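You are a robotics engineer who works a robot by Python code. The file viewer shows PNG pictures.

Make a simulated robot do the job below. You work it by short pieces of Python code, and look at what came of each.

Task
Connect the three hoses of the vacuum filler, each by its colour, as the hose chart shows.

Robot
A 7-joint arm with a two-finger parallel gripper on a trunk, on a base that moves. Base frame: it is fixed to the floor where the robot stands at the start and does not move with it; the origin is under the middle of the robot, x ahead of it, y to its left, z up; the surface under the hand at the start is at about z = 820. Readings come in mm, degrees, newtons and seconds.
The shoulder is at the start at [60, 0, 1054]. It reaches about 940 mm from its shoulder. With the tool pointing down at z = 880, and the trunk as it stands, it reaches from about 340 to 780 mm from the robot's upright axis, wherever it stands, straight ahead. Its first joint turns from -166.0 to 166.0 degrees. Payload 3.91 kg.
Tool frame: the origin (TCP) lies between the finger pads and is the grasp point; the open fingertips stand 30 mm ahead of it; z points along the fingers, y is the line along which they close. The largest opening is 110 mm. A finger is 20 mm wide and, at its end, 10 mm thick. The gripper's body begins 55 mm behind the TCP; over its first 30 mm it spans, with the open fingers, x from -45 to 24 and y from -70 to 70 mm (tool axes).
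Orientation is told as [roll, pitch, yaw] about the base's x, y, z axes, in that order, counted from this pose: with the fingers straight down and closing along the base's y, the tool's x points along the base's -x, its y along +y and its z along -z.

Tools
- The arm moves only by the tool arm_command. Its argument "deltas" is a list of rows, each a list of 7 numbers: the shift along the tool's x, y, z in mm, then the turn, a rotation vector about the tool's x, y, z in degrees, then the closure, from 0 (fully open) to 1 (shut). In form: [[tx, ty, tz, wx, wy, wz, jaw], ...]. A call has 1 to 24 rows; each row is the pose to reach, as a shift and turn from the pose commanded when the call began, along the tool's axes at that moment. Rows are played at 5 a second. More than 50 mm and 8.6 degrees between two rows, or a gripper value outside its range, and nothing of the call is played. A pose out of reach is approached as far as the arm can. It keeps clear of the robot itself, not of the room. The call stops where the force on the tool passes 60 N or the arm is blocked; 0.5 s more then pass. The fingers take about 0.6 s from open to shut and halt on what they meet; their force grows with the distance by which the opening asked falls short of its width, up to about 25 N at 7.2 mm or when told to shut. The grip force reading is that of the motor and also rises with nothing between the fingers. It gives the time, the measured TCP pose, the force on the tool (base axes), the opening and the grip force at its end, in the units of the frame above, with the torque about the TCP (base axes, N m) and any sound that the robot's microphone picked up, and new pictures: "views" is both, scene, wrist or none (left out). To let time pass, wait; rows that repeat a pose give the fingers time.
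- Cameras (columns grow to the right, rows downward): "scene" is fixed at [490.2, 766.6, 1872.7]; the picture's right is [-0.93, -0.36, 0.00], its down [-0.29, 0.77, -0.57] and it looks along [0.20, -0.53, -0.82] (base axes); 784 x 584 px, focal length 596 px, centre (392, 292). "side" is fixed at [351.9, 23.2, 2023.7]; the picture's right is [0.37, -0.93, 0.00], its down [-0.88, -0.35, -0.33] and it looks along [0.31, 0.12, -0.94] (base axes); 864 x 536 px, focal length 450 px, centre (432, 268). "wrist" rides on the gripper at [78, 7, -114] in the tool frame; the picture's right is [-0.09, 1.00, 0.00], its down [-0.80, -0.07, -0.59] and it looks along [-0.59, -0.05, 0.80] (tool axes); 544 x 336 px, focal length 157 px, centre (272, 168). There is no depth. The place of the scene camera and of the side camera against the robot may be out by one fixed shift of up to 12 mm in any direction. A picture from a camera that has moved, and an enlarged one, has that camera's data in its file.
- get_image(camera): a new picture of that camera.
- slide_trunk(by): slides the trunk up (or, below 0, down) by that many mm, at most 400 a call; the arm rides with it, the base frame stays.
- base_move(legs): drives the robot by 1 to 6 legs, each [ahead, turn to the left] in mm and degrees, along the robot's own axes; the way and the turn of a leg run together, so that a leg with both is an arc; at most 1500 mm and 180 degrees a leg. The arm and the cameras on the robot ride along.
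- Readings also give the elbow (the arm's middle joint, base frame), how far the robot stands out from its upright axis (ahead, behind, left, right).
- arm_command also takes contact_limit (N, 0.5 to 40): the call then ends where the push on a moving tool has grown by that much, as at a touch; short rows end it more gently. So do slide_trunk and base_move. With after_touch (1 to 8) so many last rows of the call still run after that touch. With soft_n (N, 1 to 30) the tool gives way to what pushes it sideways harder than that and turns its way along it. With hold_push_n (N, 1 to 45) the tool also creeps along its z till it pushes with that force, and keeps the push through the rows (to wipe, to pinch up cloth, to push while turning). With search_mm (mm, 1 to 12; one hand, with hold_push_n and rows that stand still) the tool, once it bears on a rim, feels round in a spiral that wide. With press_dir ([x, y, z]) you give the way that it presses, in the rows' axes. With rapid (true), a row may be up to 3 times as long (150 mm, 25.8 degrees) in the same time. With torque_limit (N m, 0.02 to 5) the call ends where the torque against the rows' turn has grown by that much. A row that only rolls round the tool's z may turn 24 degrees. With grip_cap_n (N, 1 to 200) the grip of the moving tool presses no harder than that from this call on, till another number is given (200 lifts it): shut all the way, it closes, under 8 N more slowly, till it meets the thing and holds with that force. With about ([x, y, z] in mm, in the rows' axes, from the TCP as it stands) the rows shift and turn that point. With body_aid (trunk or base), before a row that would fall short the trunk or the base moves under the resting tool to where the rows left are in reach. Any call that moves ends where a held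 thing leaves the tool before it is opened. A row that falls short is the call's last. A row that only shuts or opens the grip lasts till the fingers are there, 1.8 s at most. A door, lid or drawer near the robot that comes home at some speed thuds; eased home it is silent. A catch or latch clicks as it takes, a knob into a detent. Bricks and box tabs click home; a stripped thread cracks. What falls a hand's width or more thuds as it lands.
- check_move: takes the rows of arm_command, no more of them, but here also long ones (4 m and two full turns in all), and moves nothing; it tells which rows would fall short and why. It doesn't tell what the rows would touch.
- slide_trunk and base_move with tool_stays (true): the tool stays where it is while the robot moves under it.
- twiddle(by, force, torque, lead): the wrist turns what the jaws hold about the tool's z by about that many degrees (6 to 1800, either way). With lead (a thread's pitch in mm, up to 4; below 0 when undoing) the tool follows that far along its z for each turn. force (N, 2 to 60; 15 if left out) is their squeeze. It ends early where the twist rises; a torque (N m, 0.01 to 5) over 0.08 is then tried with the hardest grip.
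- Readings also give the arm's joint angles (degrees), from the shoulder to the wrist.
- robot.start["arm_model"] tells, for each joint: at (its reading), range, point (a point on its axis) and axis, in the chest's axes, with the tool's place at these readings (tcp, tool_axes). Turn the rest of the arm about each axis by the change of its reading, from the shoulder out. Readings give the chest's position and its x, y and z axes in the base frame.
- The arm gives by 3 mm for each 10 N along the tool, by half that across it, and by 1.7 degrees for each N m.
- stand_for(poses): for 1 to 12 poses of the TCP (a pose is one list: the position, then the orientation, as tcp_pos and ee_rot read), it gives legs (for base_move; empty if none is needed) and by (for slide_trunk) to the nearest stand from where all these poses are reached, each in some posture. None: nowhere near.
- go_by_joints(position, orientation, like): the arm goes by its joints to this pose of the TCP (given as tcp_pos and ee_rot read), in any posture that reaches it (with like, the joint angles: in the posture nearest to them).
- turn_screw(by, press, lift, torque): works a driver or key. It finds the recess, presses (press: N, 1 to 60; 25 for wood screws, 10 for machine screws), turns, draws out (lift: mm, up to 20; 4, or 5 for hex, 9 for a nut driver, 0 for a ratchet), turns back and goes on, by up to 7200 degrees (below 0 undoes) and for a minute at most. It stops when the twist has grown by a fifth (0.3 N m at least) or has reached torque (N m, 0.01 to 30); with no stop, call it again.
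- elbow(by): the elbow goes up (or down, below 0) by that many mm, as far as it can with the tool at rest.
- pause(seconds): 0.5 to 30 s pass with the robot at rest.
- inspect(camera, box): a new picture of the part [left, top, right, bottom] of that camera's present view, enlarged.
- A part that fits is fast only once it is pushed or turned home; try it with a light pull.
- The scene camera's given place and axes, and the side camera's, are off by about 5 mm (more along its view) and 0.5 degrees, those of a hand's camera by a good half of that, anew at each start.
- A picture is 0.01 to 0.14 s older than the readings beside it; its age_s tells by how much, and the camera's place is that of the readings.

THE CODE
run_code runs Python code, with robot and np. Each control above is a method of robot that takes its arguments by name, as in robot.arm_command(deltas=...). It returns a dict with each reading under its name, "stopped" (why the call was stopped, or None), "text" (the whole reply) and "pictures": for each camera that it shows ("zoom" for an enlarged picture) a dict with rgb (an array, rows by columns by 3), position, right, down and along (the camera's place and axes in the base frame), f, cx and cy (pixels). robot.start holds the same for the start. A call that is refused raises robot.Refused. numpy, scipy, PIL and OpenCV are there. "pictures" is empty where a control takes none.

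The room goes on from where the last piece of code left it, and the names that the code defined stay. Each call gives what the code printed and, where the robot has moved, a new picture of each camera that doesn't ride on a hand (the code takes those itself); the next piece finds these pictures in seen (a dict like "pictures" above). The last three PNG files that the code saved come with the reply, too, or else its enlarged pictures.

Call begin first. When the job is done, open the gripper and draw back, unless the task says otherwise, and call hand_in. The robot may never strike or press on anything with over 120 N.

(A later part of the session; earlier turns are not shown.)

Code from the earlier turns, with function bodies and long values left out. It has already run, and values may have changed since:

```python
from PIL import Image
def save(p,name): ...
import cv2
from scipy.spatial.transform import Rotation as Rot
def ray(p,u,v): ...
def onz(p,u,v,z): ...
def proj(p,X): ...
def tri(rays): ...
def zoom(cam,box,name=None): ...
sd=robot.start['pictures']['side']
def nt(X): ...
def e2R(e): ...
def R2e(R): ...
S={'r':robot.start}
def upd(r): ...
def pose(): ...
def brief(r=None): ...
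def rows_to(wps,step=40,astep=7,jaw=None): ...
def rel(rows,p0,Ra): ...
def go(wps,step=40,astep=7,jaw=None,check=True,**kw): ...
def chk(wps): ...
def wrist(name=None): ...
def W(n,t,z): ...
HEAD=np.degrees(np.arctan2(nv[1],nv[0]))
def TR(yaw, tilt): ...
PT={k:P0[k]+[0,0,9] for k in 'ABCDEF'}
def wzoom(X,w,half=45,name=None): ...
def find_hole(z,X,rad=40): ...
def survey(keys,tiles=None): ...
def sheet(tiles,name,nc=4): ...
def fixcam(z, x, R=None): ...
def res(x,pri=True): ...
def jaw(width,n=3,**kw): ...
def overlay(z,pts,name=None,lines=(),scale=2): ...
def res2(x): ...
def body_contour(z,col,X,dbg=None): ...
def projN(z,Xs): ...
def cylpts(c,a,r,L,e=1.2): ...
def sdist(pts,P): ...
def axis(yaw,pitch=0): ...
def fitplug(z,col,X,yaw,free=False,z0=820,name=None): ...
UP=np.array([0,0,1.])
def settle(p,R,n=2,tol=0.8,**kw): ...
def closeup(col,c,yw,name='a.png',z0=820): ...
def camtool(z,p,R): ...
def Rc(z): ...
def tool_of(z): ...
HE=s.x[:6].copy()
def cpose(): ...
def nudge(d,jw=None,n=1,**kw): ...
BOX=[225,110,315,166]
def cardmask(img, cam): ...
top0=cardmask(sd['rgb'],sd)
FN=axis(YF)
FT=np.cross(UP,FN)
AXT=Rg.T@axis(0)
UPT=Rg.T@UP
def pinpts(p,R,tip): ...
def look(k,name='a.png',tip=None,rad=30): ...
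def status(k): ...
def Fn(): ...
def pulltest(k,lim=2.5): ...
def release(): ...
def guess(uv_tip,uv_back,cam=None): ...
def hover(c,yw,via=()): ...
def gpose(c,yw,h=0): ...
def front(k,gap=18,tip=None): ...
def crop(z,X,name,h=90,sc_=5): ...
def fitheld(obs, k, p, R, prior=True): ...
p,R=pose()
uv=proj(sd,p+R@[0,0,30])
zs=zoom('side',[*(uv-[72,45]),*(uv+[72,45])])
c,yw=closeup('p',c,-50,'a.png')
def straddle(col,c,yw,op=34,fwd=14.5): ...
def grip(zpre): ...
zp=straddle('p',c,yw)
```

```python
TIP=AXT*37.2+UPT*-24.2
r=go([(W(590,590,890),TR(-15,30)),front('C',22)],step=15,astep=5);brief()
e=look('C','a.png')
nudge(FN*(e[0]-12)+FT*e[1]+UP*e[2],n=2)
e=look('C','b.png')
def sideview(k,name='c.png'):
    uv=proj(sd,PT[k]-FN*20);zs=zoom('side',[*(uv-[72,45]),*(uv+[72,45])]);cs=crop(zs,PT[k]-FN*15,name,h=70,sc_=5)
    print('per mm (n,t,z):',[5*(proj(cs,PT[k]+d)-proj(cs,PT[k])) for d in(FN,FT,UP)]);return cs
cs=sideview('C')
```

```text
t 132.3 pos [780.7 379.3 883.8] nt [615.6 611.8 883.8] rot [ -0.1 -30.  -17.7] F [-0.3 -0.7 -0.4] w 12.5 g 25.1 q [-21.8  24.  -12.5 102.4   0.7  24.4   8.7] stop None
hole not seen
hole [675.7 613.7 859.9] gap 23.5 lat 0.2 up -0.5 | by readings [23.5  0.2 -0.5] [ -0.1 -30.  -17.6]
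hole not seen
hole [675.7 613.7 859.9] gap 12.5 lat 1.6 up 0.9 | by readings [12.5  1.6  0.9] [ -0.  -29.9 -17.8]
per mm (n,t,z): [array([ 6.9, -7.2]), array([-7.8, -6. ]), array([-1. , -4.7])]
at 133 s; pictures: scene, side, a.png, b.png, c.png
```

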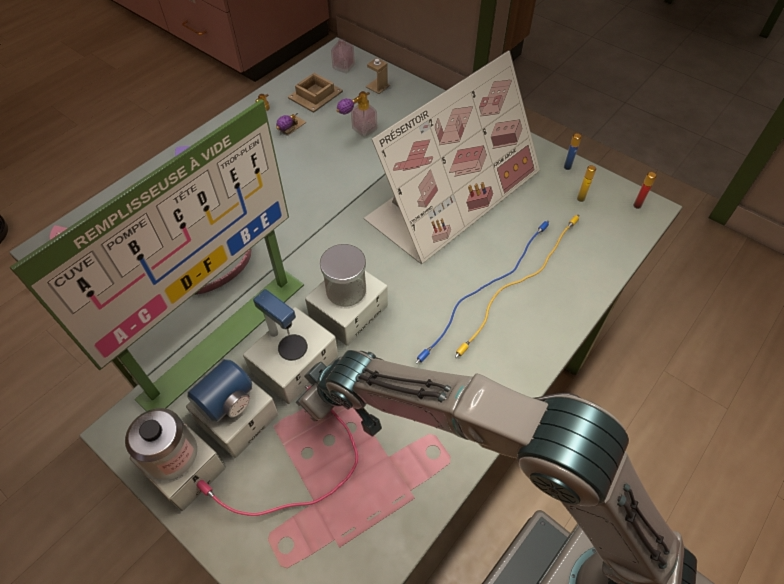

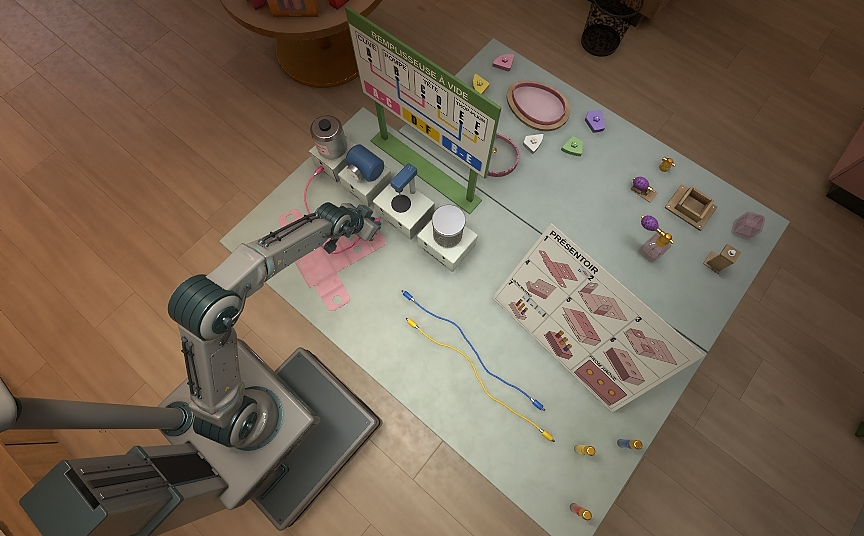

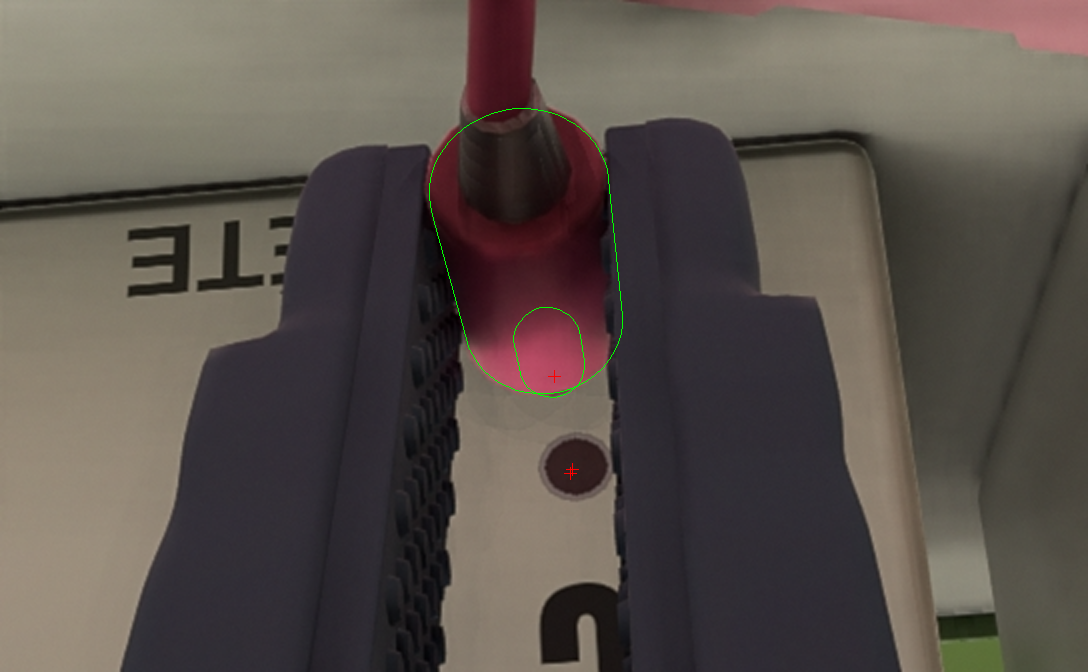

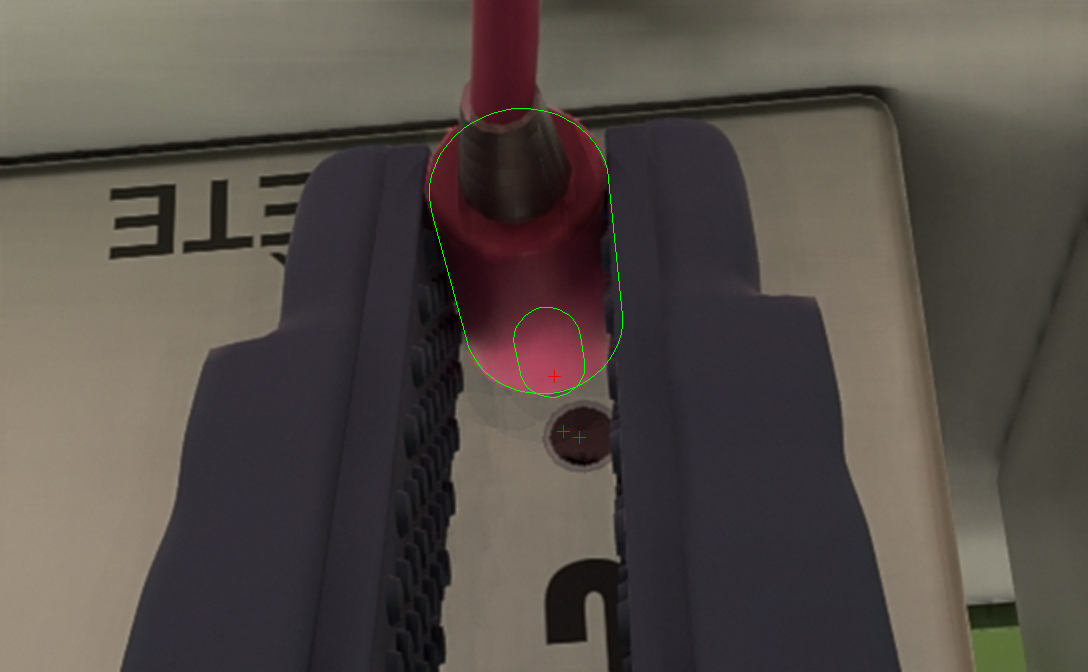

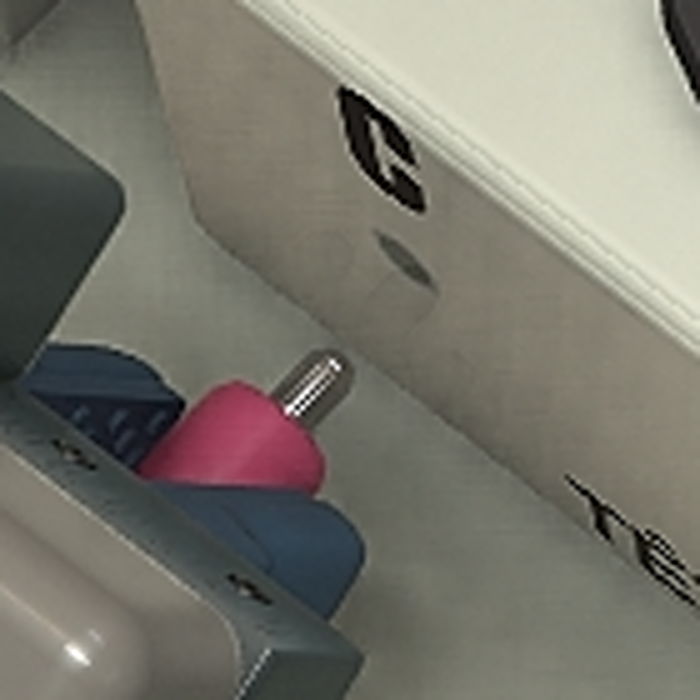

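```python
def insert(k,far=16):
    r=nudge(FN*far,n=int(far),contact_limit=6);status(k)
    snap='snap' in r['text']
    p=(pose()[0]+cpose()[0])/2;depth=(p+pose()[1]@TIP-PT[k])@FN
    if depth<6.5: print('not in');return False
    for i in range(8):
        if np.array(S['r']['wrist_force'])@FN<-9 and snap:break
        if np.array(S['r']['wrist_force'])@FN<-15:break
        r=nudge(FN*1.0,n=2,contact_limit=10);status(k);snap|='snap' in r['text']
    return snap
nudge(FN*4+FT*1.9+UP*1.3,n=2)
e=look('C','a.png')
ok=insert('C',17);print(ok)
cs=sideview('C')
```

```text
hole not seen
hole [675.7 613.7 859.9] gap 7.7 lat 0.6 up 0.4 | by readings [7.7 0.6 0.4] [ -0.  -29.9 -17.9]
depth 8.4 lat -0.1 up -0.3 F(n,t,z) [-2.1 -1.9 -3.8] w 12.6 ['heard: snap']
depth 8.4 lat -0.0 up -0.2 F(n,t,z) [-5.1 -3.4 -2. ] w 12.6 []
depth 8.4 lat -0.1 up -0.3 F(n,t,z) [-6.1 -1.6 -1.9] w 12.6 []
depth 7.9 lat -0.9 up -1.0 F(n,t,z) [-10.3  -0.   -1.7] w 12.6 []
True
per mm (n,t,z): [array([ 6.9, -7.2]), array([-7.8, -6. ]), array([-1. , -4.7])]
at 139 s; pictures: scene, side, a.png, c.png
```

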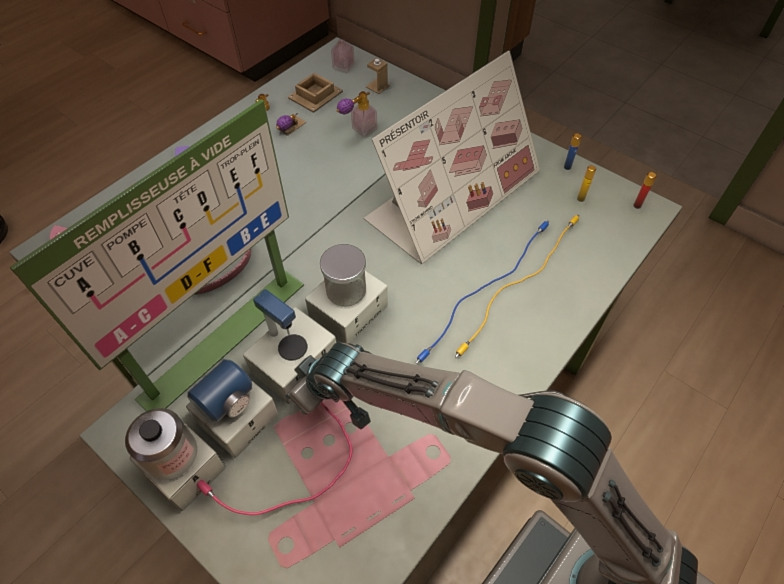

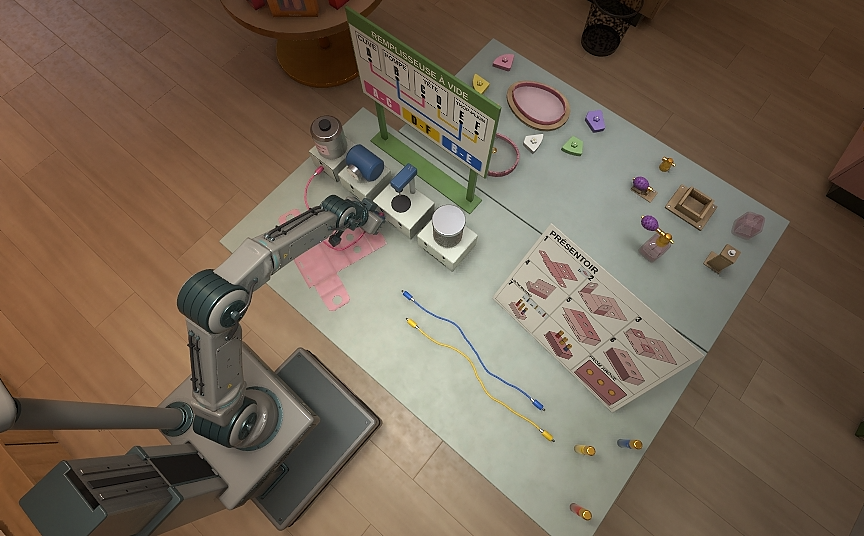

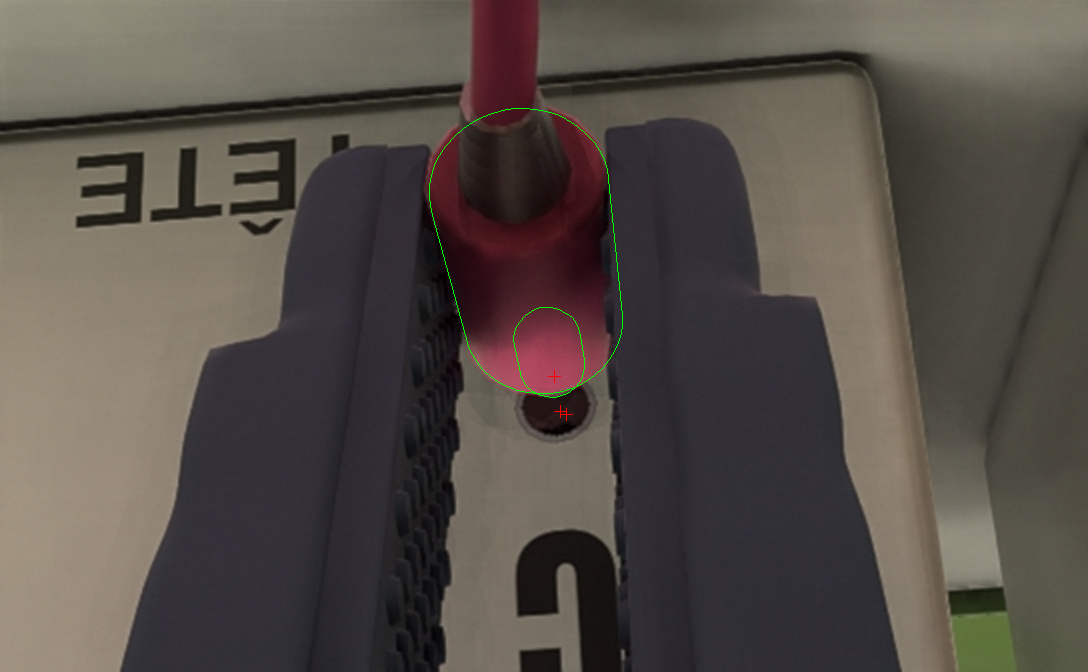

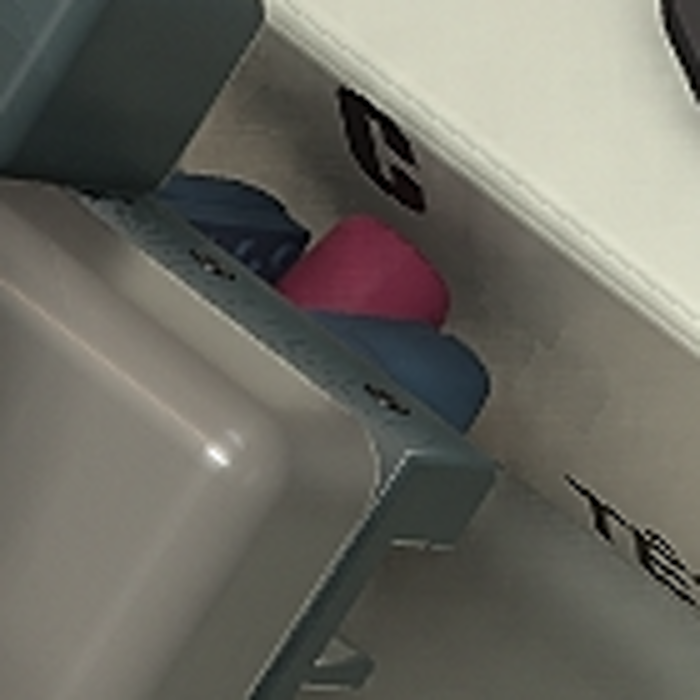

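```python
Fp=pulltest('C')
assert Fp>=2.5
release();nudge(-FN*20+UP*20,n=2);brief()
w=fixcam(wrist(),HE);wzoom(PT['C']-FN*12,w,name='a.png')
go([(W(480,400,1000),TR(0,20)),(W(400,250,1050),TR(0,10))]);brief()
def topview(name=None):
    zc=zoom('side',[245,175,435,340]);t1=cardmask(zc['rgb'],zc)
    if name:Image.fromarray(cv2.resize(np.hstack([top0,t1]),None,fx=1.3,fy=1.3)).save(name)
    return t1
top1=topview('b.png')
```

```text
depth 8.7 lat 0.0 up -0.9 F(n,t,z) [ 3.5 -1.7 -2.3] w 12.6 []
pull [-4.2 -0.5 -1.1  3.5]
depth 8.8 lat -0.4 up -0.5 F(n,t,z) [-3.8  0.1 -2.3] w 12.6 []
t 144.9 pos [810.6 369.7 883.3] nt [647.  612.4 883.3] rot [ -0.2 -29.9 -18. ] F [ 0.6  0.1 -0.9] w 33.8 g 0.2 q [-20.3  28.3 -11.7  95.4   1.5  27.3   8.3] stop None
t 146.8 pos [771.7 383.7 941.8] nt [605.7 613.  941.8] rot [ -0.2 -30.  -18. ] F [ 0.1 -1.   0.1] w 33.8 g 0.0 q [-23.2  18.9 -13.4  99.6  -1.2  32.5  10.4] stop None
t 149.6 pos [ 461.1  106.7 1050.5] nt [ 401.6  250.3 1050.5] rot [  0.1 -10.  -18.6] F [ 0.   0.  -0.5] w 33.8 g 0.0 q [ 12.4   6.9 -27.8  93.9  10.3  72.6 -43.9] stop None
at 150 s; pictures: scene, side, a.png, b.png
```

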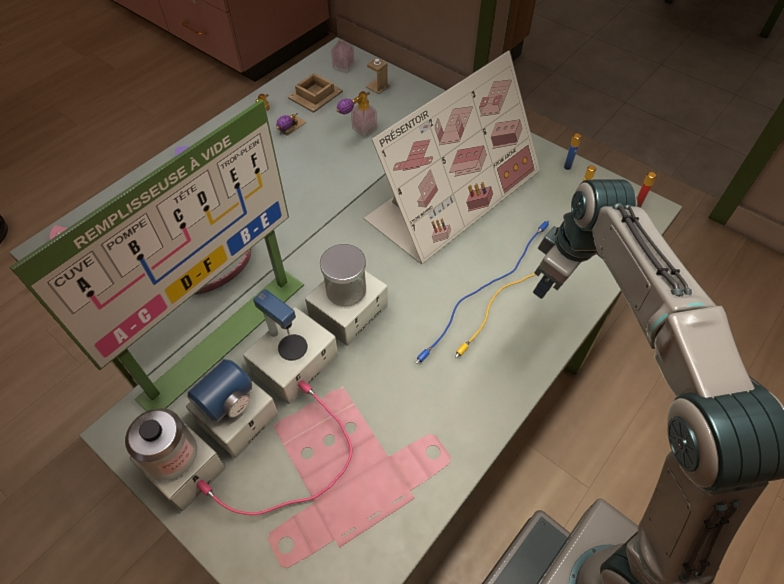

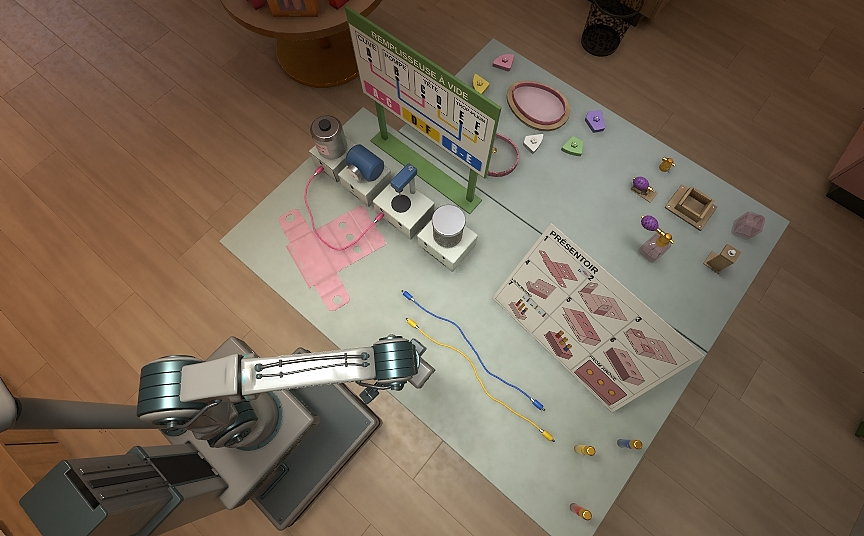

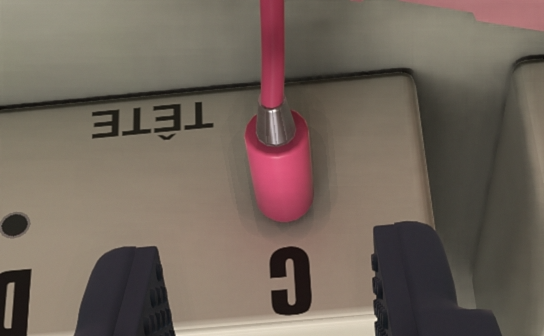

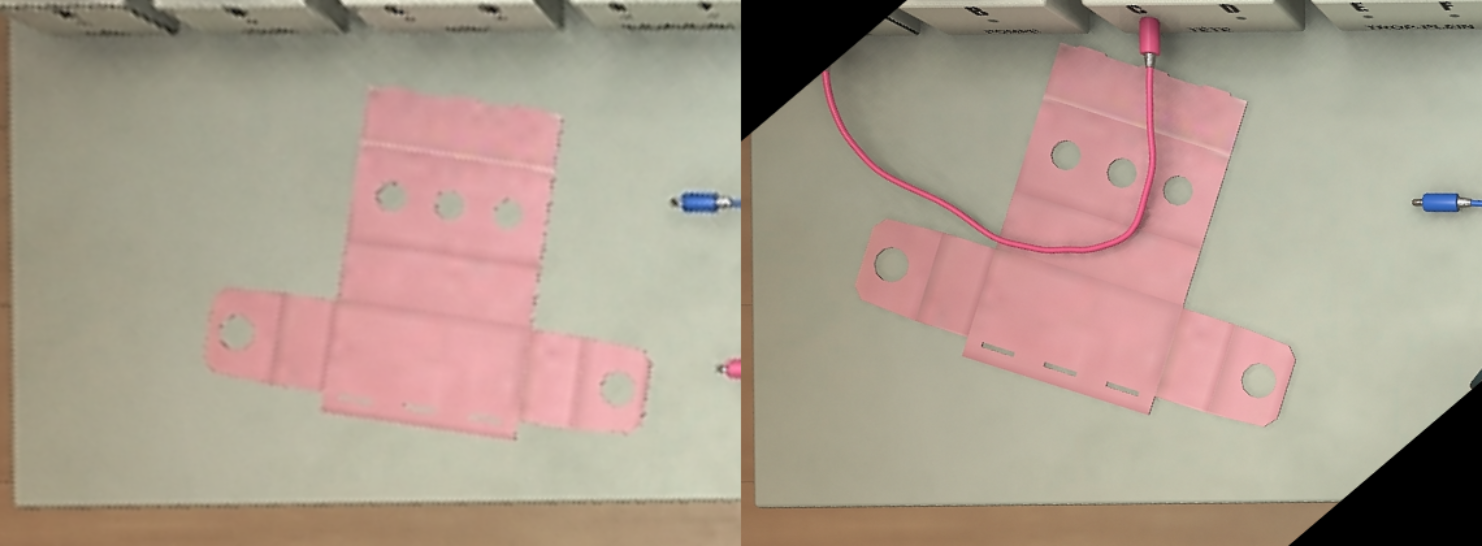

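```python
cp=W(450,690,0)
go([(W(450,600,980),TR(-10,0)),(cp+UP*875,TR(-17.5,0))],jaw=1-60/110);brief()
go([(cp+UP*859,TR(-17.5,0))])
r=nudge(-UP*12,n=10,contact_limit=2.5);brief()
wrist('a.png')
p,R=pose()
r=go([(p+W(-10,-24,0),Rot.from_rotvec([0,0,np.radians(3)]).as_matrix()@R)],step=4,hold_push_n=3);brief()
wrist('b.png');top1=topview('c.png')
```

```text
t 152.7 pos [651.5 505.3 875.8] nt [452.6 689.1 875.8] rot [ -0.2   0.1 -36.5] F [0.2 0.3 0.2] w 59.8 g 0.0 q [-26.4  17.7  -3.7 108.2   1.3  54.5  38.5] stop None
t 155.5 pos [647.9 508.  853.6] nt [448.3 690.5 853.6] rot [  0.2   0.  -36.5] F [-0.2  0.2  0.5] w 59.8 g 0.1 q [-26.3  18.9  -3.4 110.8   1.6  50.2  38.4] stop stopped in row 9: the force on the tool changed by as much as was asked; the commanded pose now lies on the row's line, as far along as the tool got
t 157.2 pos [630.5 489.  852. ] nt [438.  666.9 852. ] rot [  0.    0.  -33.7] F [0.9 0.6 3.8] w 59.8 g 0.0 q [-24.2  16.7  -3.5 114.2   1.4  49.2  33.5] stop None
at 157 s; pictures: scene, side, a.png, b.png, c.png
```

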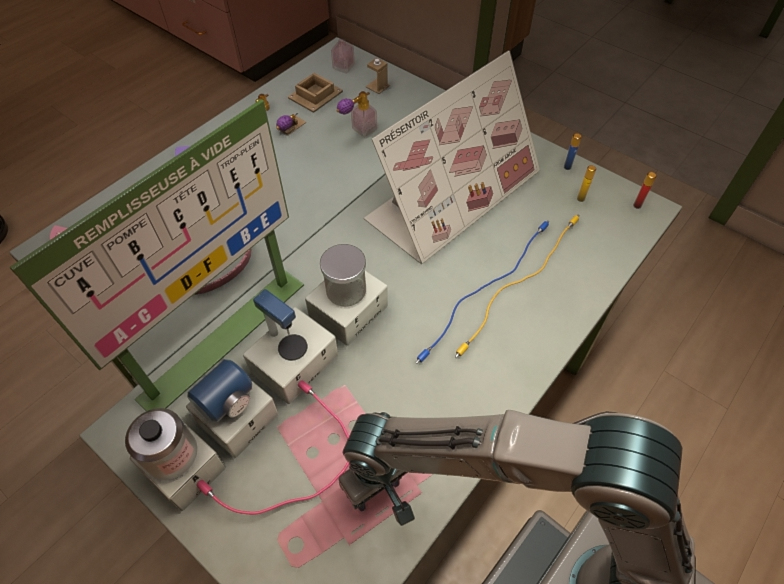

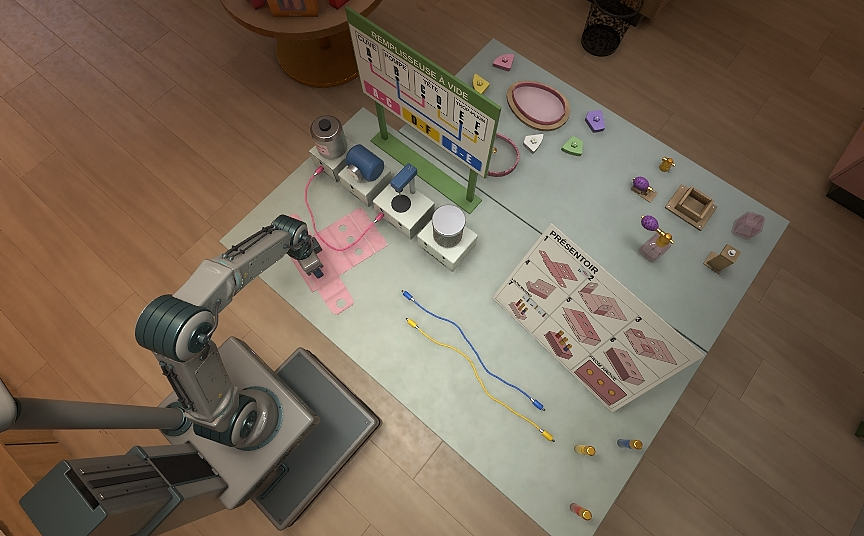

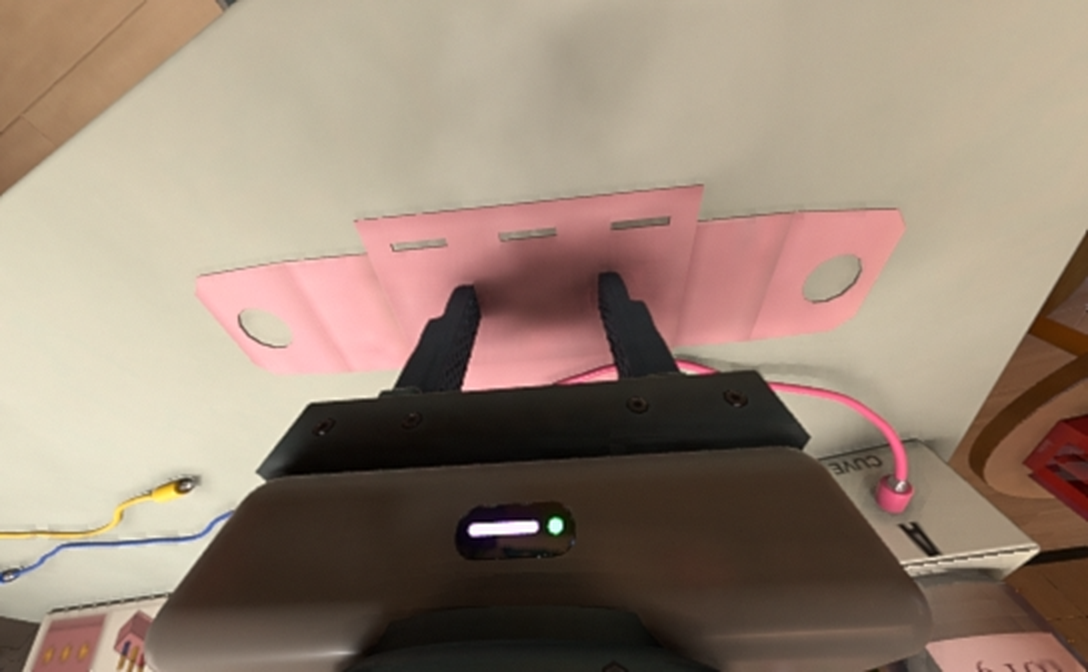

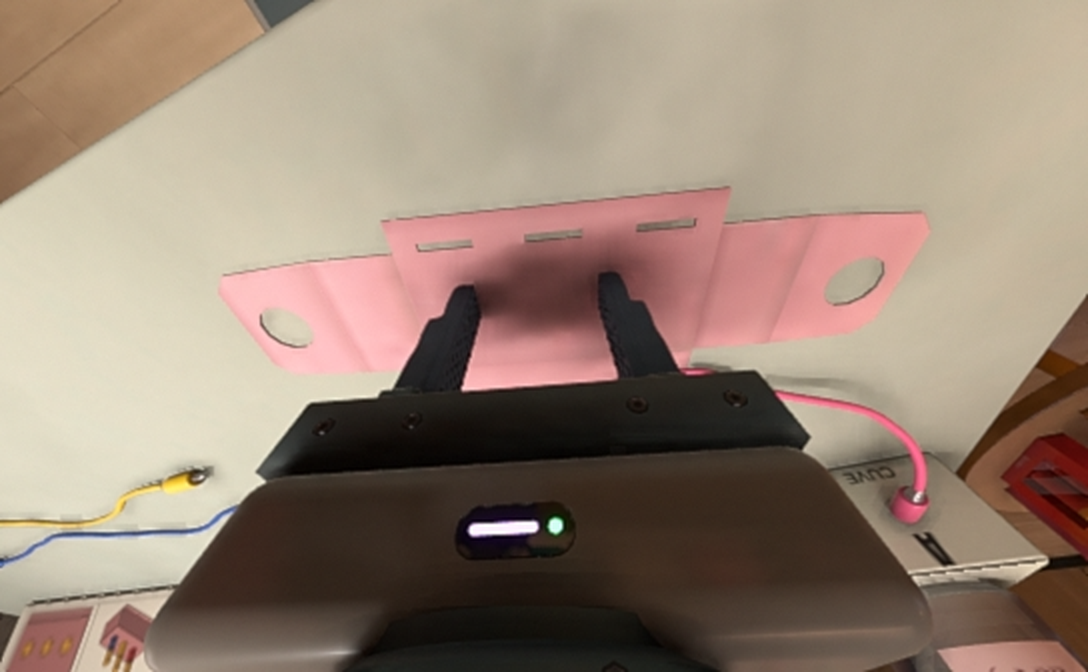

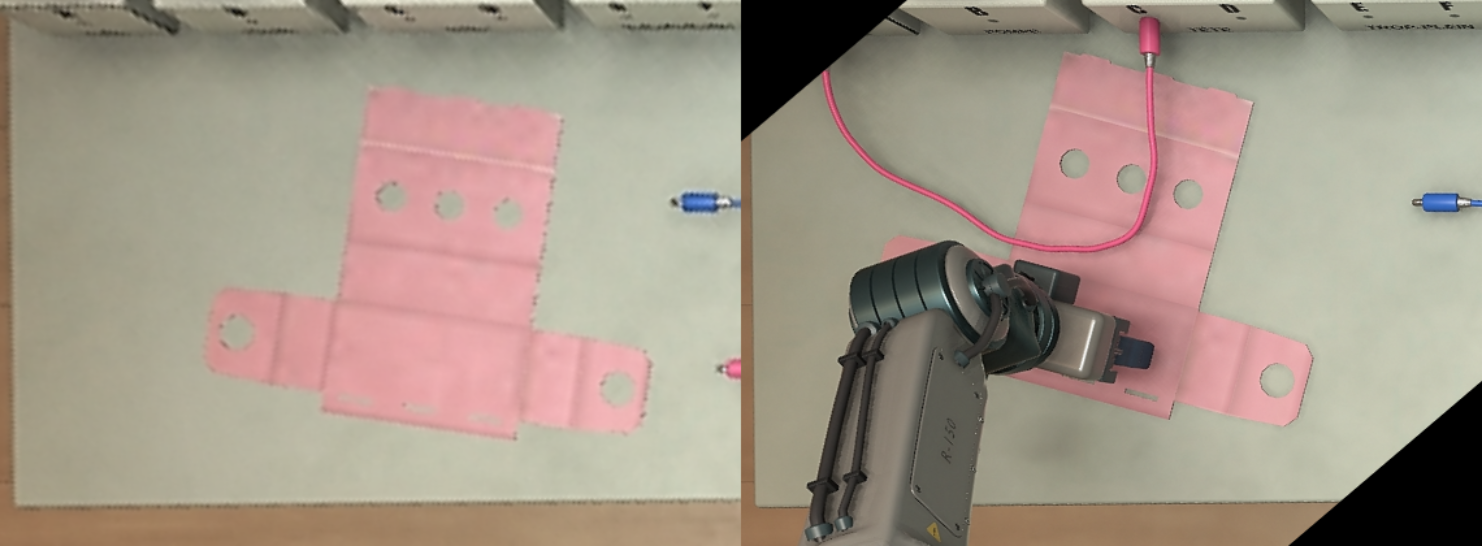

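```python
p,R=pose()
r=go([(p+W(-22,-58,0),Rot.from_rotvec([0,0,np.radians(6)]).as_matrix()@R)],step=4,hold_push_n=3);brief()
nudge(UP*40,n=3)
c=W(546.3,406.5,827)
hover(c,90,via=[(W(450,500,950),TR(30,5))])
c,yw=closeup('b',c,90,'a.png')
top1=topview('c.png')
```

```text
t 160.8 pos [590.8 439.7 852.7] nt [416.4 607.4 852.7] rot [  0.    0.  -27.5] F [-0.3  0.   0.7] w 59.8 g 0.0 q [-18.3  11.9  -4.4 121.1   1.3  47.   20.4] stop None
every row is in reach
t 165.3 pos [665.  251.2 903.3] nt [547.7 453.1 903.3] rot [ 0.  -5.  71.2] F [ 0.6 -0.7  0.7] w 59.8 g 0.0 q [   7.6   25.1   -0.3   91.8    5.5   64.  -101.7] stop None
plug [545.7 407.  827. ] yaw 87.7 r 7.00 L 25.00 rms 9.08
at 165 s; pictures: scene, side, a.png, c.png
```

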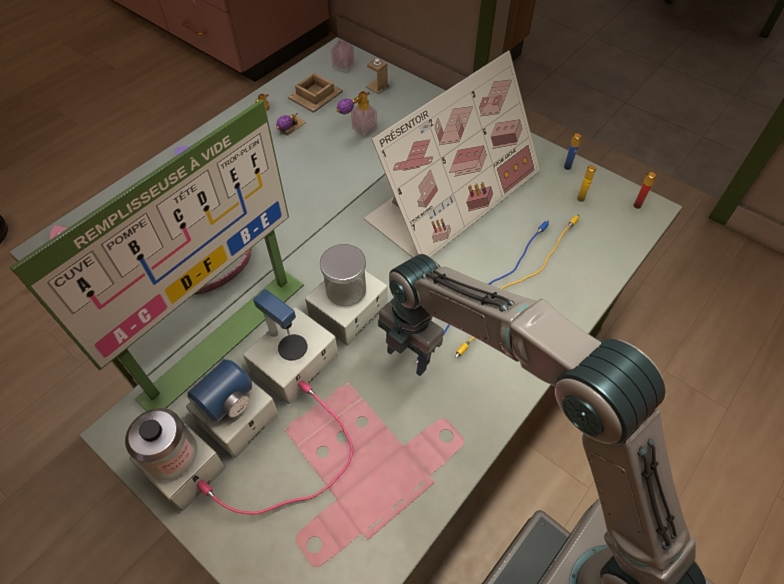

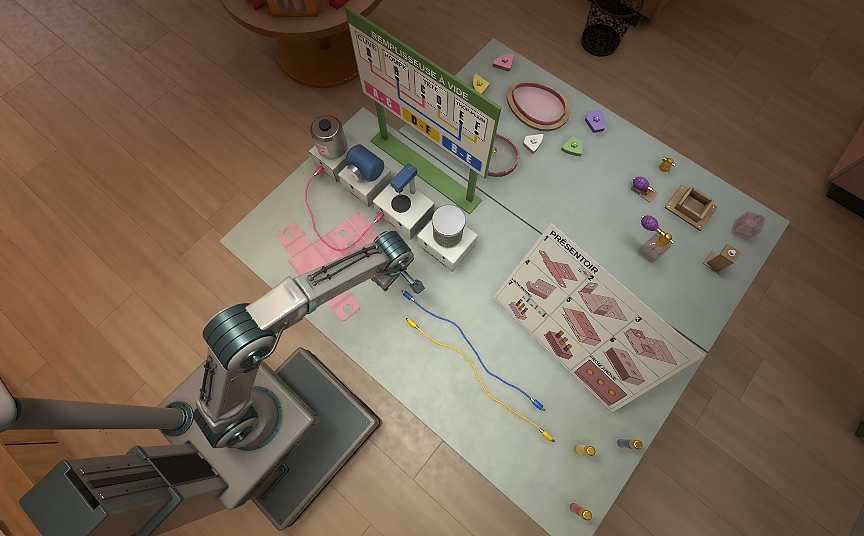

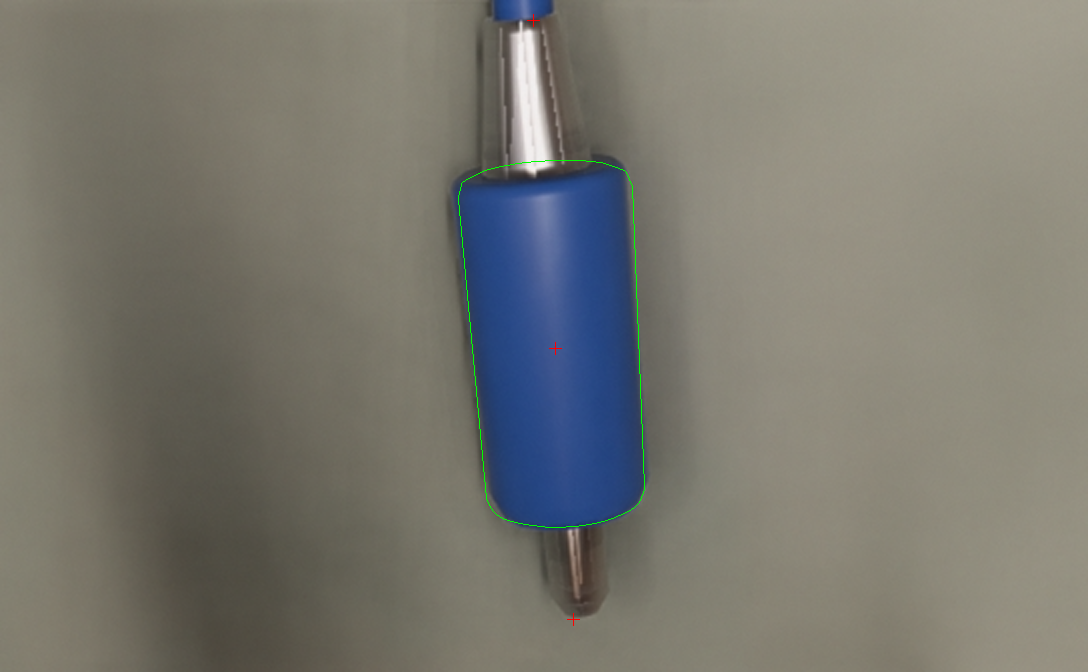

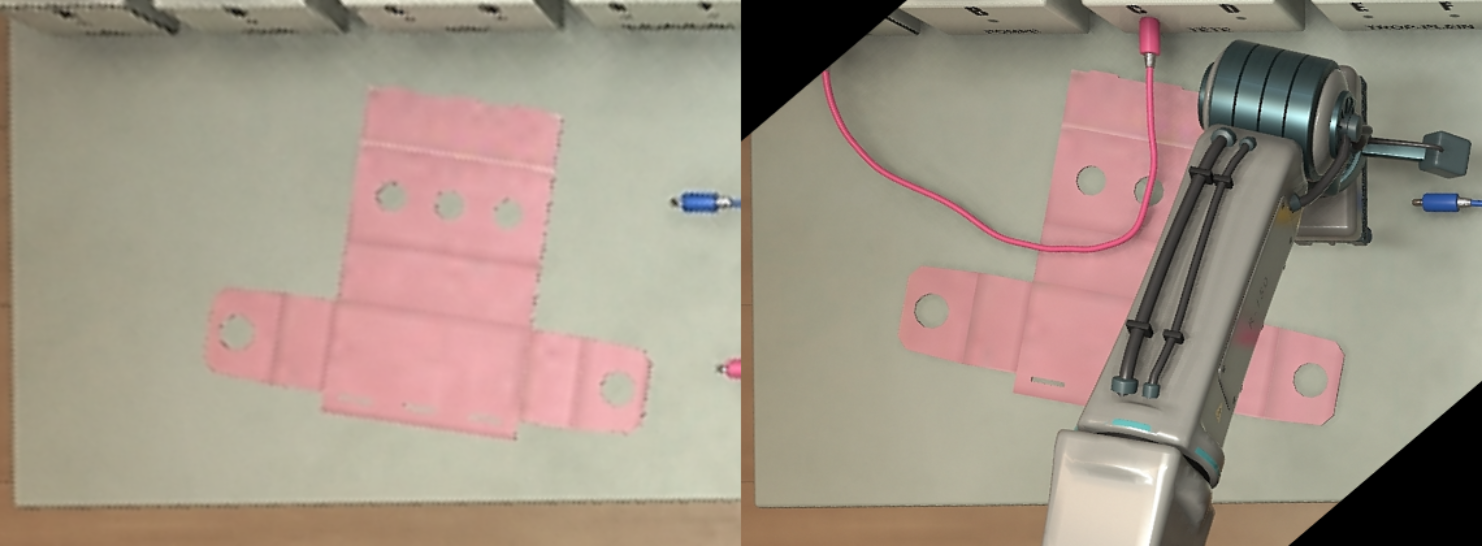

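```python
cb,ywb=c.copy(),89.5
cp=W(435,653,0)
go([(W(470,560,950),TR(30,0)),(cp+UP*880,TR(-10.3,0))]);go([(cp+UP*860,TR(-10.3,0))])
r=nudge(-UP*12,n=10,contact_limit=3);brief()
for i in range(5):
    nudge(-UP*0.8);upd(robot.pause(seconds=0.5))
    if S['r']['wrist_force'][2]>5:break
brief()
for i in range(3):
    p,R=pose()
    r=go([(p+W(-11/3,-37/3,0),Rot.from_rotvec([0,0,np.radians(2/3)]).as_matrix()@R)],step=3);brief()
    f=S['r']['wrist_force'][2];nudge(UP*np.clip((f-6)*0.25,-1,1))
nudge(UP*40,n=3)
go([(W(450,500,950),TR(30,5)),(W(480,330,960),TR(70,15))]);brief()
top1=topview('c.png')
```

```text
t 171.9 pos [624.6 478.5 851.9] nt [435.8 655.  851.9] rot [  0.    0.  -28.8] F [-1.  -0.2  1.4] w 59.8 g 0.0 q [-24.8  15.9  -5.9 115.4   2.2  48.8  26.4] stop stopped in row 10: the force on the tool changed by as much as was asked; the commanded pose now lies on the row's line, as far along as the tool got
t 175.1 pos [624.6 478.5 851.8] nt [435.8 655.  851.8] rot [  0.   -0.1 -28.8] F [-0.7  0.2  7.7] w 59.8 g 0.1 q [-24.8  16.   -5.9 115.4   2.2  48.7  26.4] stop None
t 176.5 pos [616.8 470.8 852.7] nt [431.  645.2 852.7] rot [  0.1  -0.1 -28.2] F [0.4 3.7 7.6] w 59.5 g 0.2 q [-23.9  15.   -6.2 116.8   2.1  48.1  24.7] stop None
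t 178.2 pos [608.5 457.9 852.3] nt [427.3 630.3 852.3] rot [  0.   -0.2 -27.5] F [1.5 2.2 7.1] w 59.5 g 0.1 q [-22.6  14.1  -6.4 118.1   2.1  47.7  22.3] stop None
t 179.9 pos [601.9 446.7 853.5] nt [424.7 617.6 853.5] rot [  0.   -0.1 -27. ] F [0.6 2.6 6.2] w 59.5 g 0.1 q [-21.3  13.3  -6.8 119.3   2.1  47.4  20.1] stop None
t 184.3 pos [560.9 157.  958.9] nt [479.7 330.3 958.9] rot [  0.  -15.2  51.1] F [-0.2  0.7 -0.4] w 59.8 g 0.2 q [  17.6   18.6  -12.9   93.9   19.9   72.  -108.1] stop None
at 184 s; pictures: scene, side, c.png
```

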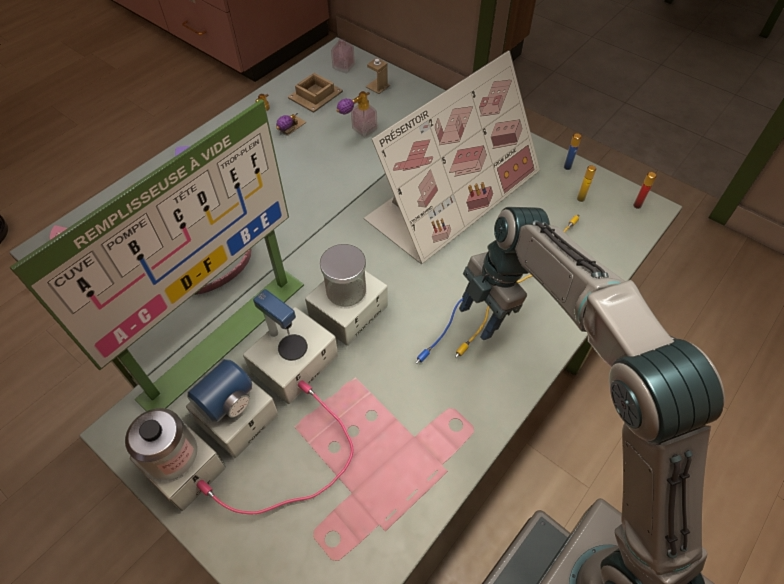

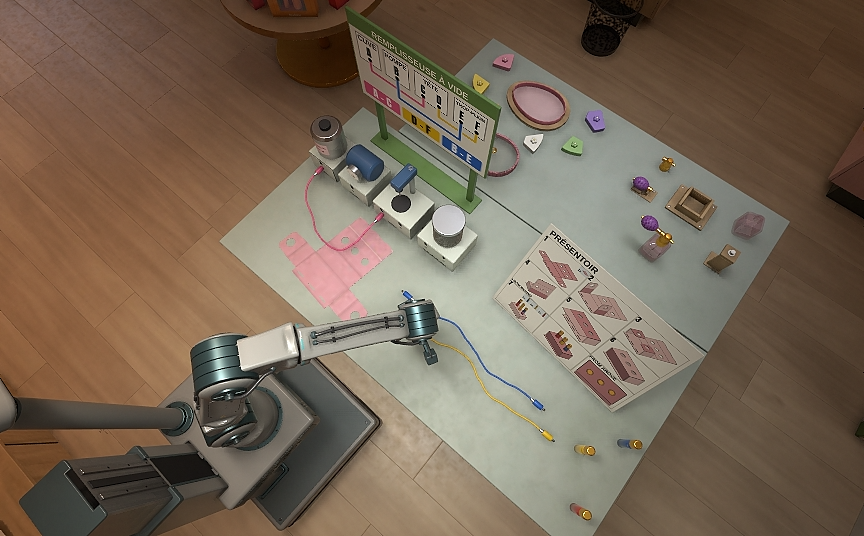

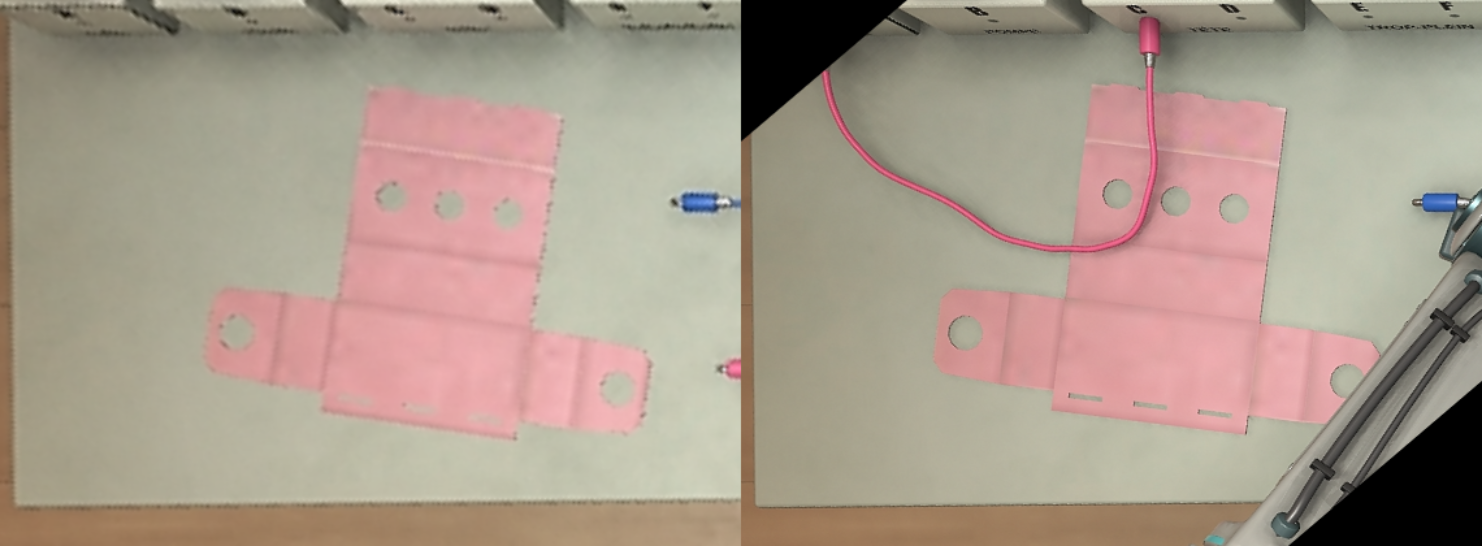

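```python
zp=straddle('b',cb,ywb,fwd=15)
zh=grip(zp)
```

```text
t 185.6 pos [641.3 193.  875.8] nt [544.1 390.4 875.8] rot [  0.  -29.9  70.7] F [-0.4  0.  -0.2] w 33.7 g 0.0 q [  20.6   34.    -3.3   86.6   29.9   75.2 -126.3] stop None
plug [545.6 404.6 827. ] yaw 90.5 r 7.00 L 25.00 rms 12.37
lat 1.5 fw 0.4 89.41991530024274
t 188.8 pos [643.8 196.2 850.6] nt [545.5 394.2 850.6] rot [  0.  -30.   70.6] F [-0.3 -1.3  1.4] w 33.7 g 0.2 q [  19.4   35.5   -4.6   88.3   31.4   72.6 -128.2] stop stopped in row 8: the force on the tool changed by as much as was asked; the commanded pose now lies on the row's line, as far along as the tool got
t 190.6 pos [643.9 196.2 850.7] nt [545.6 394.2 850.7] rot [  0.  -30.   70.6] F [-0.4 -0.5  0.9] w 12.7 g 25.2 q [  19.4   35.5   -4.6   88.2   31.4   72.6 -128.2] stop None
t 192.5 pos [641.9 196.6 888.4] nt [543.5 394.  888.4] rot [  0.  -30.   70.6] F [ 0.1  0.5 -0.5] w 12.7 g 25.0 q [  19.4   33.    -4.6   86.2   30.5   76.5 -125.7] stop None
at 193 s; pictures: scene, side, b.png
```

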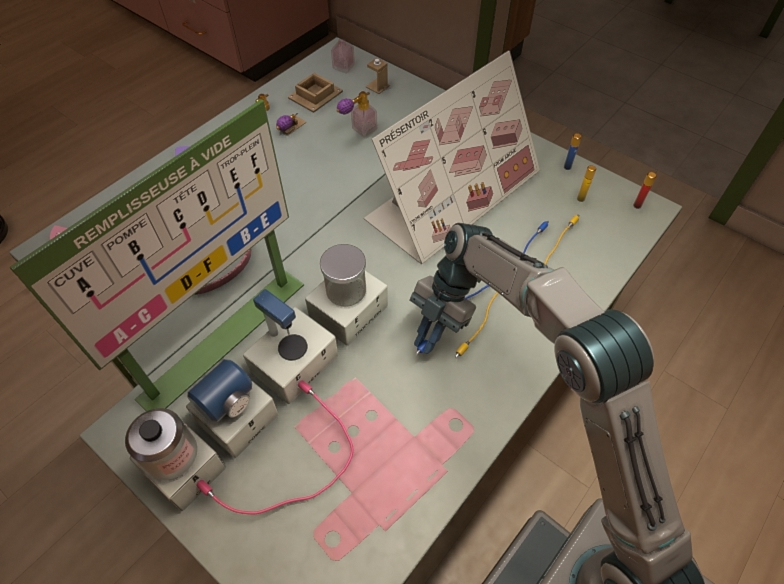

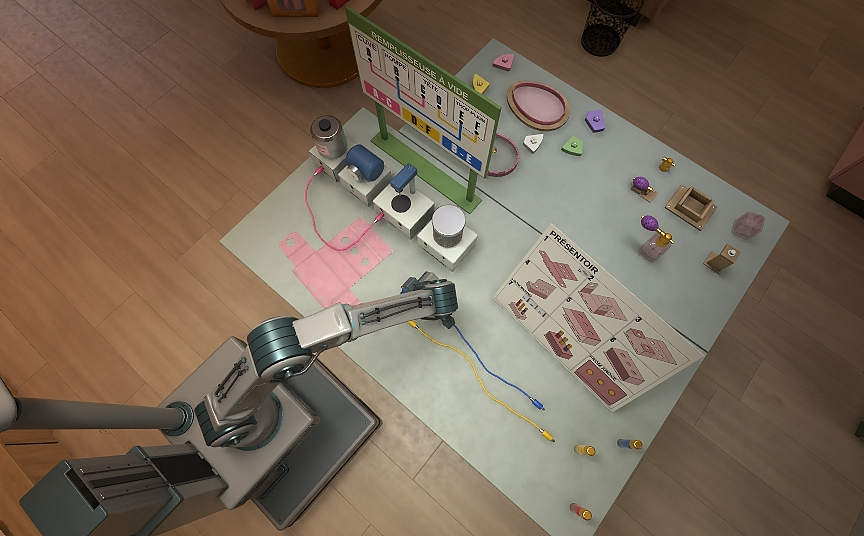

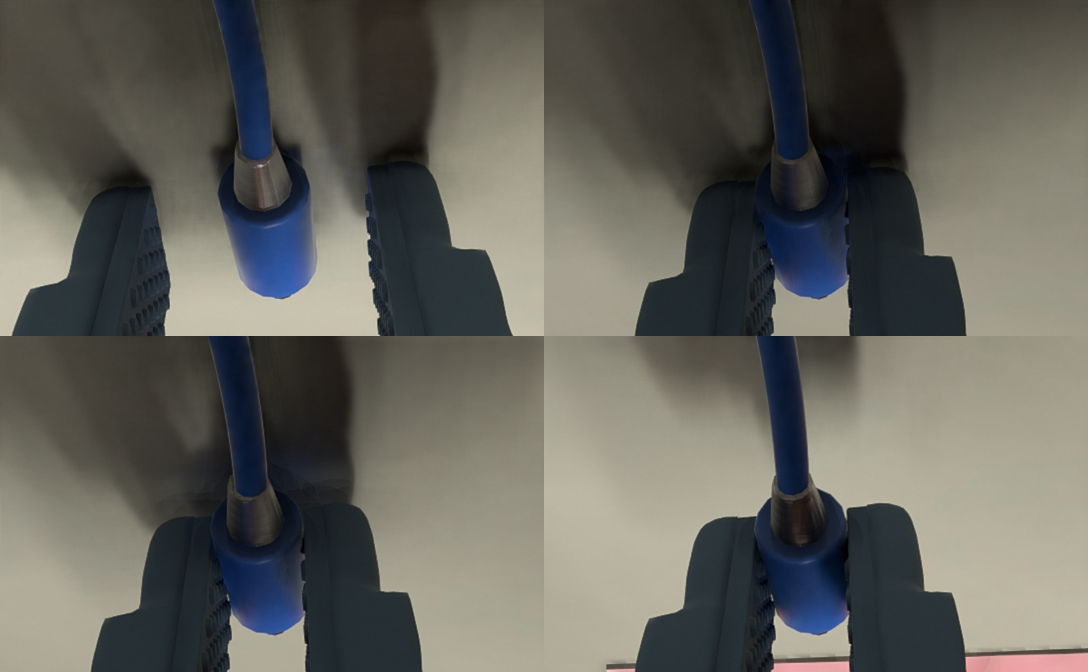

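```python
TIP=AXT*35.8+UPT*-24.4
r=go([(W(545,480,915),TR(85,30)),(W(550,640,920),TR(50,30)),(W(580,715,910),TR(15,30)),front('B',24)],step=15,astep=4);brief()
e=look('B','a.png')
nudge(FN*(e[0]-13)+FT*e[1]+UP*e[2],n=2)
e=look('B','b.png');cs=sideview('B')
```

```text
t 199.8 pos [817.3 490.5 883.1] nt [614.2 728.8 883.1] rot [  0.  -29.7 -17.8] F [ 0.4 -0.7  0.1] w 12.7 g 25.3 q [-48.1  31.9 -32.8  94.8  12.8  29.7  11.7] stop None
hole [674.5 729.7 860.4] gap 24.0 lat 0.1 up 1.6 | by readings [24.   0.4  1. ] [  0.1 -29.7 -17.8]
hole [674.5 729.9 858.4] gap 11.1 lat 0.7 up -0.4 | by readings [11.1  0.8  0.9] [  0.  -29.7 -18.3]
per mm (n,t,z): [array([ 7., -7.]), array([-7.5, -5.8]), array([-1.7, -5.1])]
at 201 s; pictures: scene, side, a.png, b.png, c.png
```

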